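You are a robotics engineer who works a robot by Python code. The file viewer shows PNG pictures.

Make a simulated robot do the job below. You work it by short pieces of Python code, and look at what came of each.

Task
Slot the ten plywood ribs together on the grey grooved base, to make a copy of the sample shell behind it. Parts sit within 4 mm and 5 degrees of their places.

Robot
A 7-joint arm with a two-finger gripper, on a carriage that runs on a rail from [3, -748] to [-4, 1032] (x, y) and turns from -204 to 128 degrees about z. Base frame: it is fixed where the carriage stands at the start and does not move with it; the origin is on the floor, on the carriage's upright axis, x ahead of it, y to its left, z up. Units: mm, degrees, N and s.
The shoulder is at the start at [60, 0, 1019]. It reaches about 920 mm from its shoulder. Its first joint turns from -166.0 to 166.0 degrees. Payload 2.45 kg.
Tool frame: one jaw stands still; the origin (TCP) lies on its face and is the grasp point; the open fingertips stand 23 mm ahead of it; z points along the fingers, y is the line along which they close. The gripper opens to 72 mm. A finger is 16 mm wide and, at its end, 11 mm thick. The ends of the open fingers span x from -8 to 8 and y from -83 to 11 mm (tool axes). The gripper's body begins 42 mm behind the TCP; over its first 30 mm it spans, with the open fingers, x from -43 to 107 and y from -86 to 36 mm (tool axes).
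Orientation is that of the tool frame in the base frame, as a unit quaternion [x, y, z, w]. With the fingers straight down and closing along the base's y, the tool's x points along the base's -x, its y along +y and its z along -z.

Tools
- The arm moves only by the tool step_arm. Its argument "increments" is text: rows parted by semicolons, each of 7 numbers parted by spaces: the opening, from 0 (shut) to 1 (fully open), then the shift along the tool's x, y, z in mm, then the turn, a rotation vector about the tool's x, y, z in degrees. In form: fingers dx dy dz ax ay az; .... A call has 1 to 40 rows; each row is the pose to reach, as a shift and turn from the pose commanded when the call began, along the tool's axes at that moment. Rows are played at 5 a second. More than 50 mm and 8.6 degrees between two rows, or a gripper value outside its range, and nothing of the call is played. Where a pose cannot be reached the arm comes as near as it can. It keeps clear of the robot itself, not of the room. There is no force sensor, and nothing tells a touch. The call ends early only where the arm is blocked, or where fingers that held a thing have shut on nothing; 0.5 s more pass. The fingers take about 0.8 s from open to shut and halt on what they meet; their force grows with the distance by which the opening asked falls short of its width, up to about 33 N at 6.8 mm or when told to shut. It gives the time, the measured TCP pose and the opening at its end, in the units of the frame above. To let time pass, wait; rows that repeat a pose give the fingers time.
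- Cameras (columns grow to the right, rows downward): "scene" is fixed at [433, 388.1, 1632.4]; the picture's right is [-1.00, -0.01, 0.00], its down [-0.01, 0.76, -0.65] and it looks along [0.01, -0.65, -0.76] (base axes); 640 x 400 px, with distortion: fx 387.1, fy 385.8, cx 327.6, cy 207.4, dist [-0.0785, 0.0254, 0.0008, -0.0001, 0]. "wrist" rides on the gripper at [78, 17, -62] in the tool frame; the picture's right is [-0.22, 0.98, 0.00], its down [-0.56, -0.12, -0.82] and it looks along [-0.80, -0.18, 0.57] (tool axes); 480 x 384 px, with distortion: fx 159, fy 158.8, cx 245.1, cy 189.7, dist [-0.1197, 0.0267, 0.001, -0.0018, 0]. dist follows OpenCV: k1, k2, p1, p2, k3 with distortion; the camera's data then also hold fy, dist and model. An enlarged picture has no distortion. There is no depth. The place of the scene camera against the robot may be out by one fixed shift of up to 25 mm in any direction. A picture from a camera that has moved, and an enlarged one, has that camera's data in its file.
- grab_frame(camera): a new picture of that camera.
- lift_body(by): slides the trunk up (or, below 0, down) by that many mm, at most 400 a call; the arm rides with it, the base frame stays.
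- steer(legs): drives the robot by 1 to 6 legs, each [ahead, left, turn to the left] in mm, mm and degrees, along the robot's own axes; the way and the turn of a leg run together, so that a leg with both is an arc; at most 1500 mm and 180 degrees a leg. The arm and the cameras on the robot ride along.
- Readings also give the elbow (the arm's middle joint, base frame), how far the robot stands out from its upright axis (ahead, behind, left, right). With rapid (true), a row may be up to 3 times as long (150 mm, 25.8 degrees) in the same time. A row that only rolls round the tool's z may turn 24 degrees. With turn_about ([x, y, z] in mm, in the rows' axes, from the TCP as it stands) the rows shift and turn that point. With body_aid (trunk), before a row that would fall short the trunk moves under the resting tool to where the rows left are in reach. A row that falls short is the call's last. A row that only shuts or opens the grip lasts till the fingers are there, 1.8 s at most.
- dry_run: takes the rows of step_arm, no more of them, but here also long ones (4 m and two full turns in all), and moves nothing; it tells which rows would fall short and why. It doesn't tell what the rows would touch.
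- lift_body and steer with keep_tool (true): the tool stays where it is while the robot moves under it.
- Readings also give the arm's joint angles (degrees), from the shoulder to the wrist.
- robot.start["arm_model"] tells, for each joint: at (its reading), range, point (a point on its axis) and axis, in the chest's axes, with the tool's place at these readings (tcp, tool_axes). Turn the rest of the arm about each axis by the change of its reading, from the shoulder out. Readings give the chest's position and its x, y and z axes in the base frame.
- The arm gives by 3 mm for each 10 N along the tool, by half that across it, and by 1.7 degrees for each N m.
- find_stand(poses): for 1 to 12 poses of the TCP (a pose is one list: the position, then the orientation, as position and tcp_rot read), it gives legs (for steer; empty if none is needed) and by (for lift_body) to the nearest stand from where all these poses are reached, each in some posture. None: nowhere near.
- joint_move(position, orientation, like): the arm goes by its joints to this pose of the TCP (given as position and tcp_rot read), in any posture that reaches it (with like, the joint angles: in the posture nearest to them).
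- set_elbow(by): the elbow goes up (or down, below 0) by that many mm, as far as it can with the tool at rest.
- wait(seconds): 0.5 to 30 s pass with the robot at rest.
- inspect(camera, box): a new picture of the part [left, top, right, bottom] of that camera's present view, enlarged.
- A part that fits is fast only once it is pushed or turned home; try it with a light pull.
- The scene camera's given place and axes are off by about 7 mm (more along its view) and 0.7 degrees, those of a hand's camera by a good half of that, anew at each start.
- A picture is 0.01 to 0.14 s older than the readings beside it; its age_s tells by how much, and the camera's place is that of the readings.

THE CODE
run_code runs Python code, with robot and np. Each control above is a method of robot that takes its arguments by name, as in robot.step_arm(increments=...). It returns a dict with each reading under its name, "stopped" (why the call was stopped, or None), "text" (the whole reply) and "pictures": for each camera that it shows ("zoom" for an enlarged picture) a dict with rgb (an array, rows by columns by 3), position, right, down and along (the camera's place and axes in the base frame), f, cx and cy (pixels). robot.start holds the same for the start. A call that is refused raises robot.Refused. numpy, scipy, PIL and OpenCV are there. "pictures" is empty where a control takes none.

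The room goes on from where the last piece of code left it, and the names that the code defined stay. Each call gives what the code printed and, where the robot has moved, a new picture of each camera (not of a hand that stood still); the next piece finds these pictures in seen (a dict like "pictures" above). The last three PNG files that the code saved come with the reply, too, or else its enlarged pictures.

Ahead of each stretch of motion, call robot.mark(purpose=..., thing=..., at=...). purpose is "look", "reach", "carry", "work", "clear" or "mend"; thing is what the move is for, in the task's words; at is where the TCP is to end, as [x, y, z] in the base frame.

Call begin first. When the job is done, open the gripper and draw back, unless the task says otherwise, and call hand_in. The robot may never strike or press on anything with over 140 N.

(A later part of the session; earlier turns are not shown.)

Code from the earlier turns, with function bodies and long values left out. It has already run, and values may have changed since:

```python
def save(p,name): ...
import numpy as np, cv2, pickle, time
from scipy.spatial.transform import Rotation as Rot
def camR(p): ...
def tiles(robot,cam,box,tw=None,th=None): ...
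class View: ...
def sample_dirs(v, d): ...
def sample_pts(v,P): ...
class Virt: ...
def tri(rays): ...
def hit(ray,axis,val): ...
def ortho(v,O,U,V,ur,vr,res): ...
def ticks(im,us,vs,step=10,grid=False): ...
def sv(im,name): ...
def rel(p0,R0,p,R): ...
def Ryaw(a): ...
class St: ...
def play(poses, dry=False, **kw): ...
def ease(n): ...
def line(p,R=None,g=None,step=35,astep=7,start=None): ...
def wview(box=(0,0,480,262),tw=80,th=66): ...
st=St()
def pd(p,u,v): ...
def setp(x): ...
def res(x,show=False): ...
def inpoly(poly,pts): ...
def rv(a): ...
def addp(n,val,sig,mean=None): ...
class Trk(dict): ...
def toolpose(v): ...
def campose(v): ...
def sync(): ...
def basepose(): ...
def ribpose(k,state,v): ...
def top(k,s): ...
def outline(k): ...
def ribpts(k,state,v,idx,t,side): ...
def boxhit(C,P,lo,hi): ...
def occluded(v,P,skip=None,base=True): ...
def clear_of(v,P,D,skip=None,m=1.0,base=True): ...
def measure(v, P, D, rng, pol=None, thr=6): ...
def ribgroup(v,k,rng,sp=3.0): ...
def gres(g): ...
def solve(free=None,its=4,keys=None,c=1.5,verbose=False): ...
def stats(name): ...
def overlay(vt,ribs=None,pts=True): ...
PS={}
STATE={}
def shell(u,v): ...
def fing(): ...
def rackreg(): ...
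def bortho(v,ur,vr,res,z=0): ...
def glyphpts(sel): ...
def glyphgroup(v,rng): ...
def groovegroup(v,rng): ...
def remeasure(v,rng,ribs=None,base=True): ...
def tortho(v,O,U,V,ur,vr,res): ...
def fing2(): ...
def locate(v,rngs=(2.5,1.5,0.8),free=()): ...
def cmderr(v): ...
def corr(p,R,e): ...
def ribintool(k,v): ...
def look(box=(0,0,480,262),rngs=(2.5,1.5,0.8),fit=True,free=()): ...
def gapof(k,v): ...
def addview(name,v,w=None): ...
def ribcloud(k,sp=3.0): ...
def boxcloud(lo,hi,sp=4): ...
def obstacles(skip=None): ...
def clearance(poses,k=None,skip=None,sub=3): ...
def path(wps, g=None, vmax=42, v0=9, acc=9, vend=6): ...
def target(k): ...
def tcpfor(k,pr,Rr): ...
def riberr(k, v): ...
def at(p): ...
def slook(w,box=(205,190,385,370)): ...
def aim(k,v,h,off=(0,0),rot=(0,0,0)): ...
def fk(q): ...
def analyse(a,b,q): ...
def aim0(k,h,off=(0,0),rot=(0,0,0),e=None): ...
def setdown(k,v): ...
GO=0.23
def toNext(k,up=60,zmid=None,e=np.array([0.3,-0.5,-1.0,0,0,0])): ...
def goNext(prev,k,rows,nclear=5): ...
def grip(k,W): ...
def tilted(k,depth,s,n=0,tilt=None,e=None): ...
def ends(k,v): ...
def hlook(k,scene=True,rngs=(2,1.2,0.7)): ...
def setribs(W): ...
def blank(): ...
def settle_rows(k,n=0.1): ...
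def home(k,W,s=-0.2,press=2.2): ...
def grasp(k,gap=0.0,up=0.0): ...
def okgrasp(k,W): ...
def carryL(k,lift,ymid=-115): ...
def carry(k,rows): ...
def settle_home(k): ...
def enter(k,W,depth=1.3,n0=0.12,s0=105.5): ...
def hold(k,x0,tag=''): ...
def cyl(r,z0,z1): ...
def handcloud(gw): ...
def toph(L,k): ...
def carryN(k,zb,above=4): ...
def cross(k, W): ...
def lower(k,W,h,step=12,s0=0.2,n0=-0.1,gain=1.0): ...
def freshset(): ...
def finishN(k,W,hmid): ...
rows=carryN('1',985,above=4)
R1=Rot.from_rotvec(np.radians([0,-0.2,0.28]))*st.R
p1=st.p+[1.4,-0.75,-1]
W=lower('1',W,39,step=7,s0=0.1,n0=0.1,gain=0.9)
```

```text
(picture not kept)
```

```python
p,R=tcpfor('1',*target('1')); c=clearance([(0,p+[0,0,-3],R)],sub=1); assert c[:,1].min()>3
W=finishN('1',W,18)
```

```text
fingers [8]
body    [6]
t 158.9 cmd [514.44  80.46 916.64] read-cmd [ 0.36 -0.06 -0.94] rot [-0.08  0.19 -0.09] grip 6.4 stopped: None q [-15.9, 44.0, 28.2, 94.6, -40.8, 56.3, 39.5] chest [1.2, -226.6, 1019.5]
W79  1:60/0.01 2:61/0.01 3:37/0.01 B:70/0.01 4:13/0.02 C:92/0.02 D:29/0.02 E:11/0.01
W79 dv [-0.33  0.22  0.9   0.04 -0.04  0.08] cmderr [-0.14 -0.22  0.24 -0.02  0.1  -0.01]
S79  1:52/0.02 A:15/0.20 2:13/0.03 B:10/0.05 C:20/0.03 D:20/0.02 E:29/0.02 gl:140/0.03
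inhand [-19.38  -2.94 -76.26   0.05  -0.09   0.01]
RIBERR [ 0.98  0.17 18.59  0.09  0.03  0.06]
far [108.48   0.29  18.54] near [-106.52    0.05   18.64]
 ds [0.44 0.42 0.37 0.51 0.52] dn low [-0.37  0.23  0.26  0.21  0.15] dn slot end [-0.41  0.18  0.21  0.15  0.09] 
 low over top [-29.75 -40.35 -48.35 -53.89 -56.83] slot end over top [ -5.5  -10.91 -15.   -17.78 -19.27]
t 160.2 cmd [513.65  80.23 895.25] read-cmd [0.95 0.97 2.35] rot [ 0.15 -0.04  0.02] grip 6.4 stopped: None q [-16.5, 45.4, 27.2, 95.4, -41.0, 53.3, 41.2] chest [0.8, -226.9, 1019.7]
W80  1:34/0.01 2:45/0.01 3:12/0.02 B:67/0.01 C:68/0.01 D:29/0.01 E:7/0.01
W80 dv [-0.58 -1.03  0.29 -0.03 -0.01  0.03] cmderr [ 0.35 -0.37  2.73  0.08 -0.07  0.12]
S80  1:41/0.03 A:10/0.24 2:13/0.04 B:4/0.15 C:8/0.09 D:8/0.01 E:23/0.02 gl:128/0.03
inhand [-19.53  -3.09 -75.98  -0.11  -0.05  -0.02]
RIBERR [ 0.73 -0.35 -0.1   0.02 -0.1   0.16]
far [108.23  -0.06   0.09] near [-106.77   -0.65   -0.3 ]
 ds [0.5  0.46 0.38 0.5  0.5 ] dn low [-1.04 -0.35 -0.3  -0.33 -0.36] dn slot end [-1.05 -0.36 -0.31 -0.34 -0.38] 
 low over top [-48.65 -59.14 -67.05 -72.49 -75.33] slot end over top [-24.4  -29.7  -33.7  -36.38 -37.77]
  set A [-0.44  0.21 -0.28 -0.06  0.   -0.  ]
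  set 2 [ 0.55  0.01 -0.06  0.    0.    0.02]
  set 3 [ 0.51  0.22 -0.09  0.02  0.    0.  ]
  set B [ 0.13  0.23 -0.27 -0.05  0.   -0.02]
  set 4 [ 0.42 -0.16 -0.22 -0.18  0.   -0.  ]
  set C [ 0.06  0.28 -0.29 -0.02  0.   -0.04]
  set 5 [ 0.12 -0.28 -0.39 -0.1  -0.   -0.  ]
  set D [-0.09  0.2  -0.3  -0.07 -0.   -0.01]
  set E [-0.25  0.17 -0.28 -0.22 -0.   -0.  ]
at 160 s; pictures: scene, wrist, a.png
```

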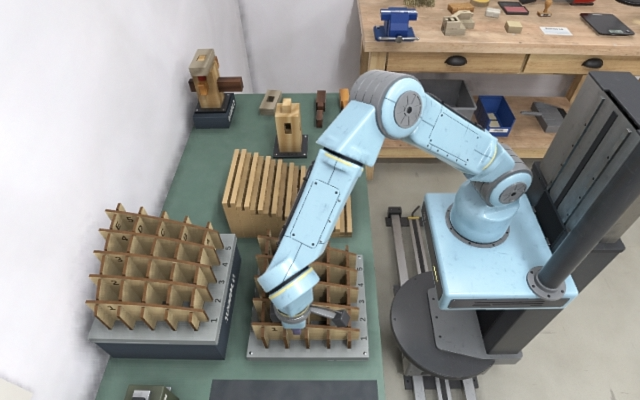

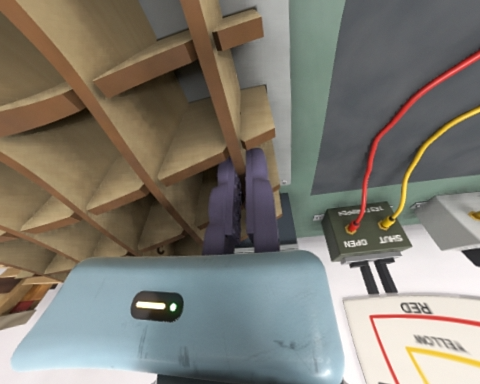

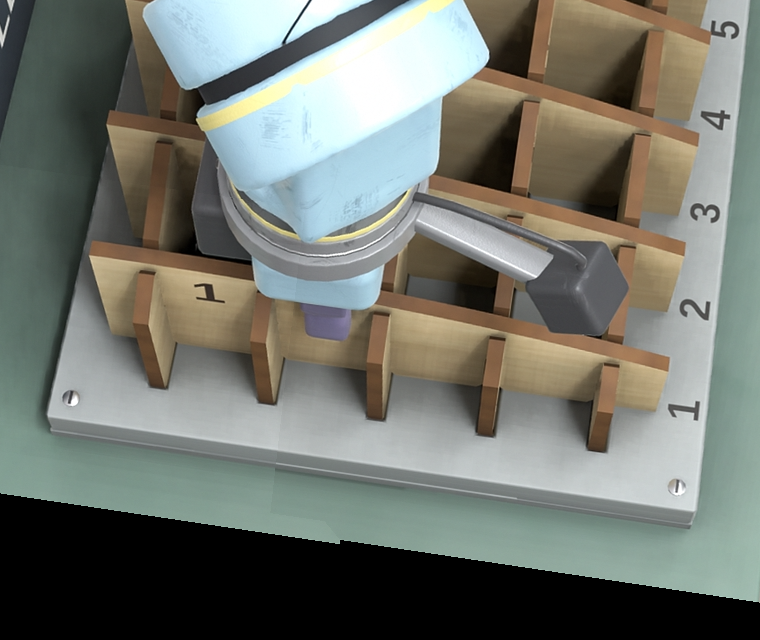

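```python
setdown('1',W)
away=st.R.apply([0,3.5,0]); end=np.array([320,-10,1110.])
rows=path([(st.p+away+[0,0,4],st.R,3),(st.p+away+[0,0,140],st.R,(80,70)),(end,st.R,0)],g=GO,v0=5,acc=9,vend=8,vmax=42)
rows=[(GO if p[2]<1000 else 1.0,p,R) for g,p,R in rows]
c=clearance([(GO,st.p,st.R)]+rows); d=play(rows,dry=True); print(d)
assert c[5:,0].min()>15 and d.startswith('every')
robot.mark(purpose='clear',thing='plywood rib 1',at=at(end))
play([(GO,st.p,st.R)]+rows)
W=hlook(None,rngs=(3,2,1.2,0.7))
# final check with loose priors, so that the pictures alone decide
fr=[STATE[k]+k for k in STATE]
for n in fr: PS[n][:]=[3,3,3,2,2,2]
for rng in (1.5,0.8):
    remeasure(W,rng); remeasure(W.S,rng); solve(free=lambda n:n in fr+['v'+W.name],keys=lambda kk:kk[0] in (W.name,W.S.name))
stats(W.name); stats(W.S.name); setribs(W)
sv(Virt(W,[600,-10,900],750,900,800,up=(0,0,1)).im,'a.png')
z=robot.inspect(camera='scene',box=[75,190,385,375])['pictures']['zoom']; sv(cv2.resize(z['rgb'],None,fx=1.7,fy=1.7,interpolation=cv2.INTER_CUBIC),'b.png')
```

```text
fingers [0, 1, 3, 6, 20, 42, 60, 60, 60, 60, 60, 60, 60, 60]
body    [6, 8, 15, 31, 55, 60, 60, 60, 60, 60, 60, 60, 60, 60]
every row is in reach
t 163.7 cmd [ 320.  -10. 1110.] read-cmd [0.3 0.7 1.2] rot [ 0.15 -0.04  0.02] grip 72.0 stopped: None q [-1.5, 0.3, 38.6, 120.6, -19.1, 69.4, 20.6] chest [1.2, -226.6, 1019.0]
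W81  1:147/0.05 A:128/0.02 2:164/0.05 3:80/0.03 B:112/0.02 4:117/0.03 C:96/0.05 5:159/0.03 D:94/0.03 E:82/0.04 gl:292/0.04
W81 dv [ 0.4   0.1  -0.32 -0.04  0.01 -0.05] cmderr [ 0.09  0.51  0.48  0.15 -0.02 -0.06]
S81  1:154/0.03 A:138/0.06 2:170/0.03 3:172/0.02 B:57/0.03 4:176/0.02 C:191/0.03 5:171/0.04 D:193/0.05 E:180/0.06 gl:226/0.03
W81  1:146/0.05 A:139/0.02 2:162/0.05 3:80/0.02 B:111/0.03 4:117/0.03 C:96/0.04 5:157/0.03 D:92/0.03 E:81/0.04 gl:291/0.02
S81  1:155/0.03 A:139/0.06 2:170/0.03 3:177/0.02 B:57/0.02 4:177/0.03 C:191/0.04 5:171/0.04 D:192/0.05 E:182/0.05 gl:226/0.03
  set 1 [ 0.56 -0.67  0.12 -0.01 -0.12 -0.01]
  set A [ 0.25  0.16 -0.02 -0.11 -0.06 -0.08]
  set 2 [ 0.46  0.08 -0.13  0.2  -0.01  0.04]
  set 3 [ 0.45  0.3  -0.22  0.42  0.02  0.05]
  set B [ 0.28  0.27 -0.13  0.02  0.06 -0.  ]
  set 4 [ 0.45 -0.61 -0.27  0.05  0.03 -0.03]
  set C [ 0.29  0.31 -0.2   0.03  0.09 -0.07]
  set 5 [ 0.4  -0.36 -0.24  0.1   0.02 -0.02]
  set D [ 0.26  0.16 -0.26 -0.02  0.09 -0.02]
  set E [ 0.26 -0.06 -0.29 -0.12  0.05 -0.08]
at 164 s; pictures: scene, wrist, a.png, b.png
```

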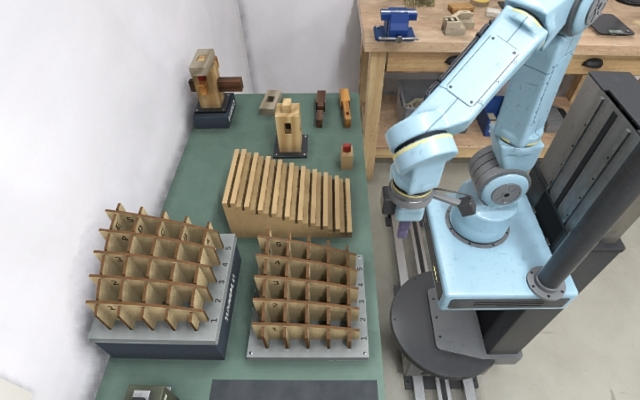

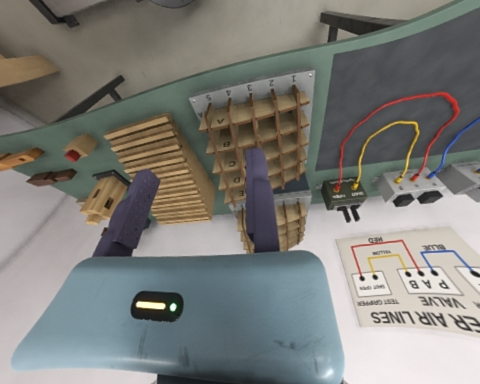

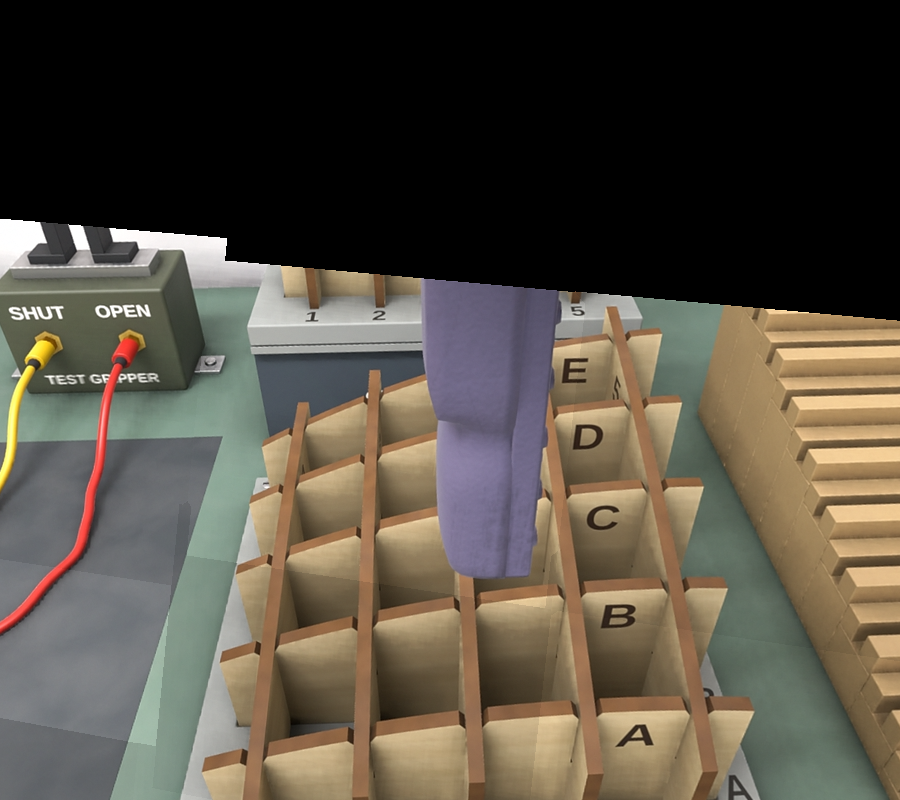

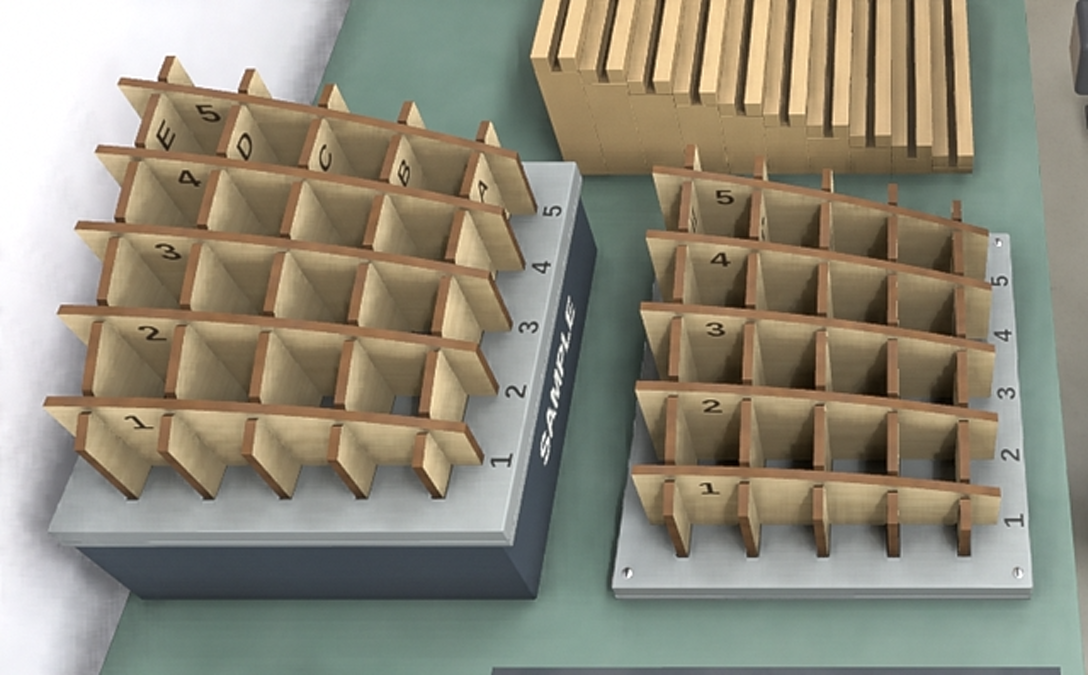

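Request:
hand_in()

```text
Handed in.
```

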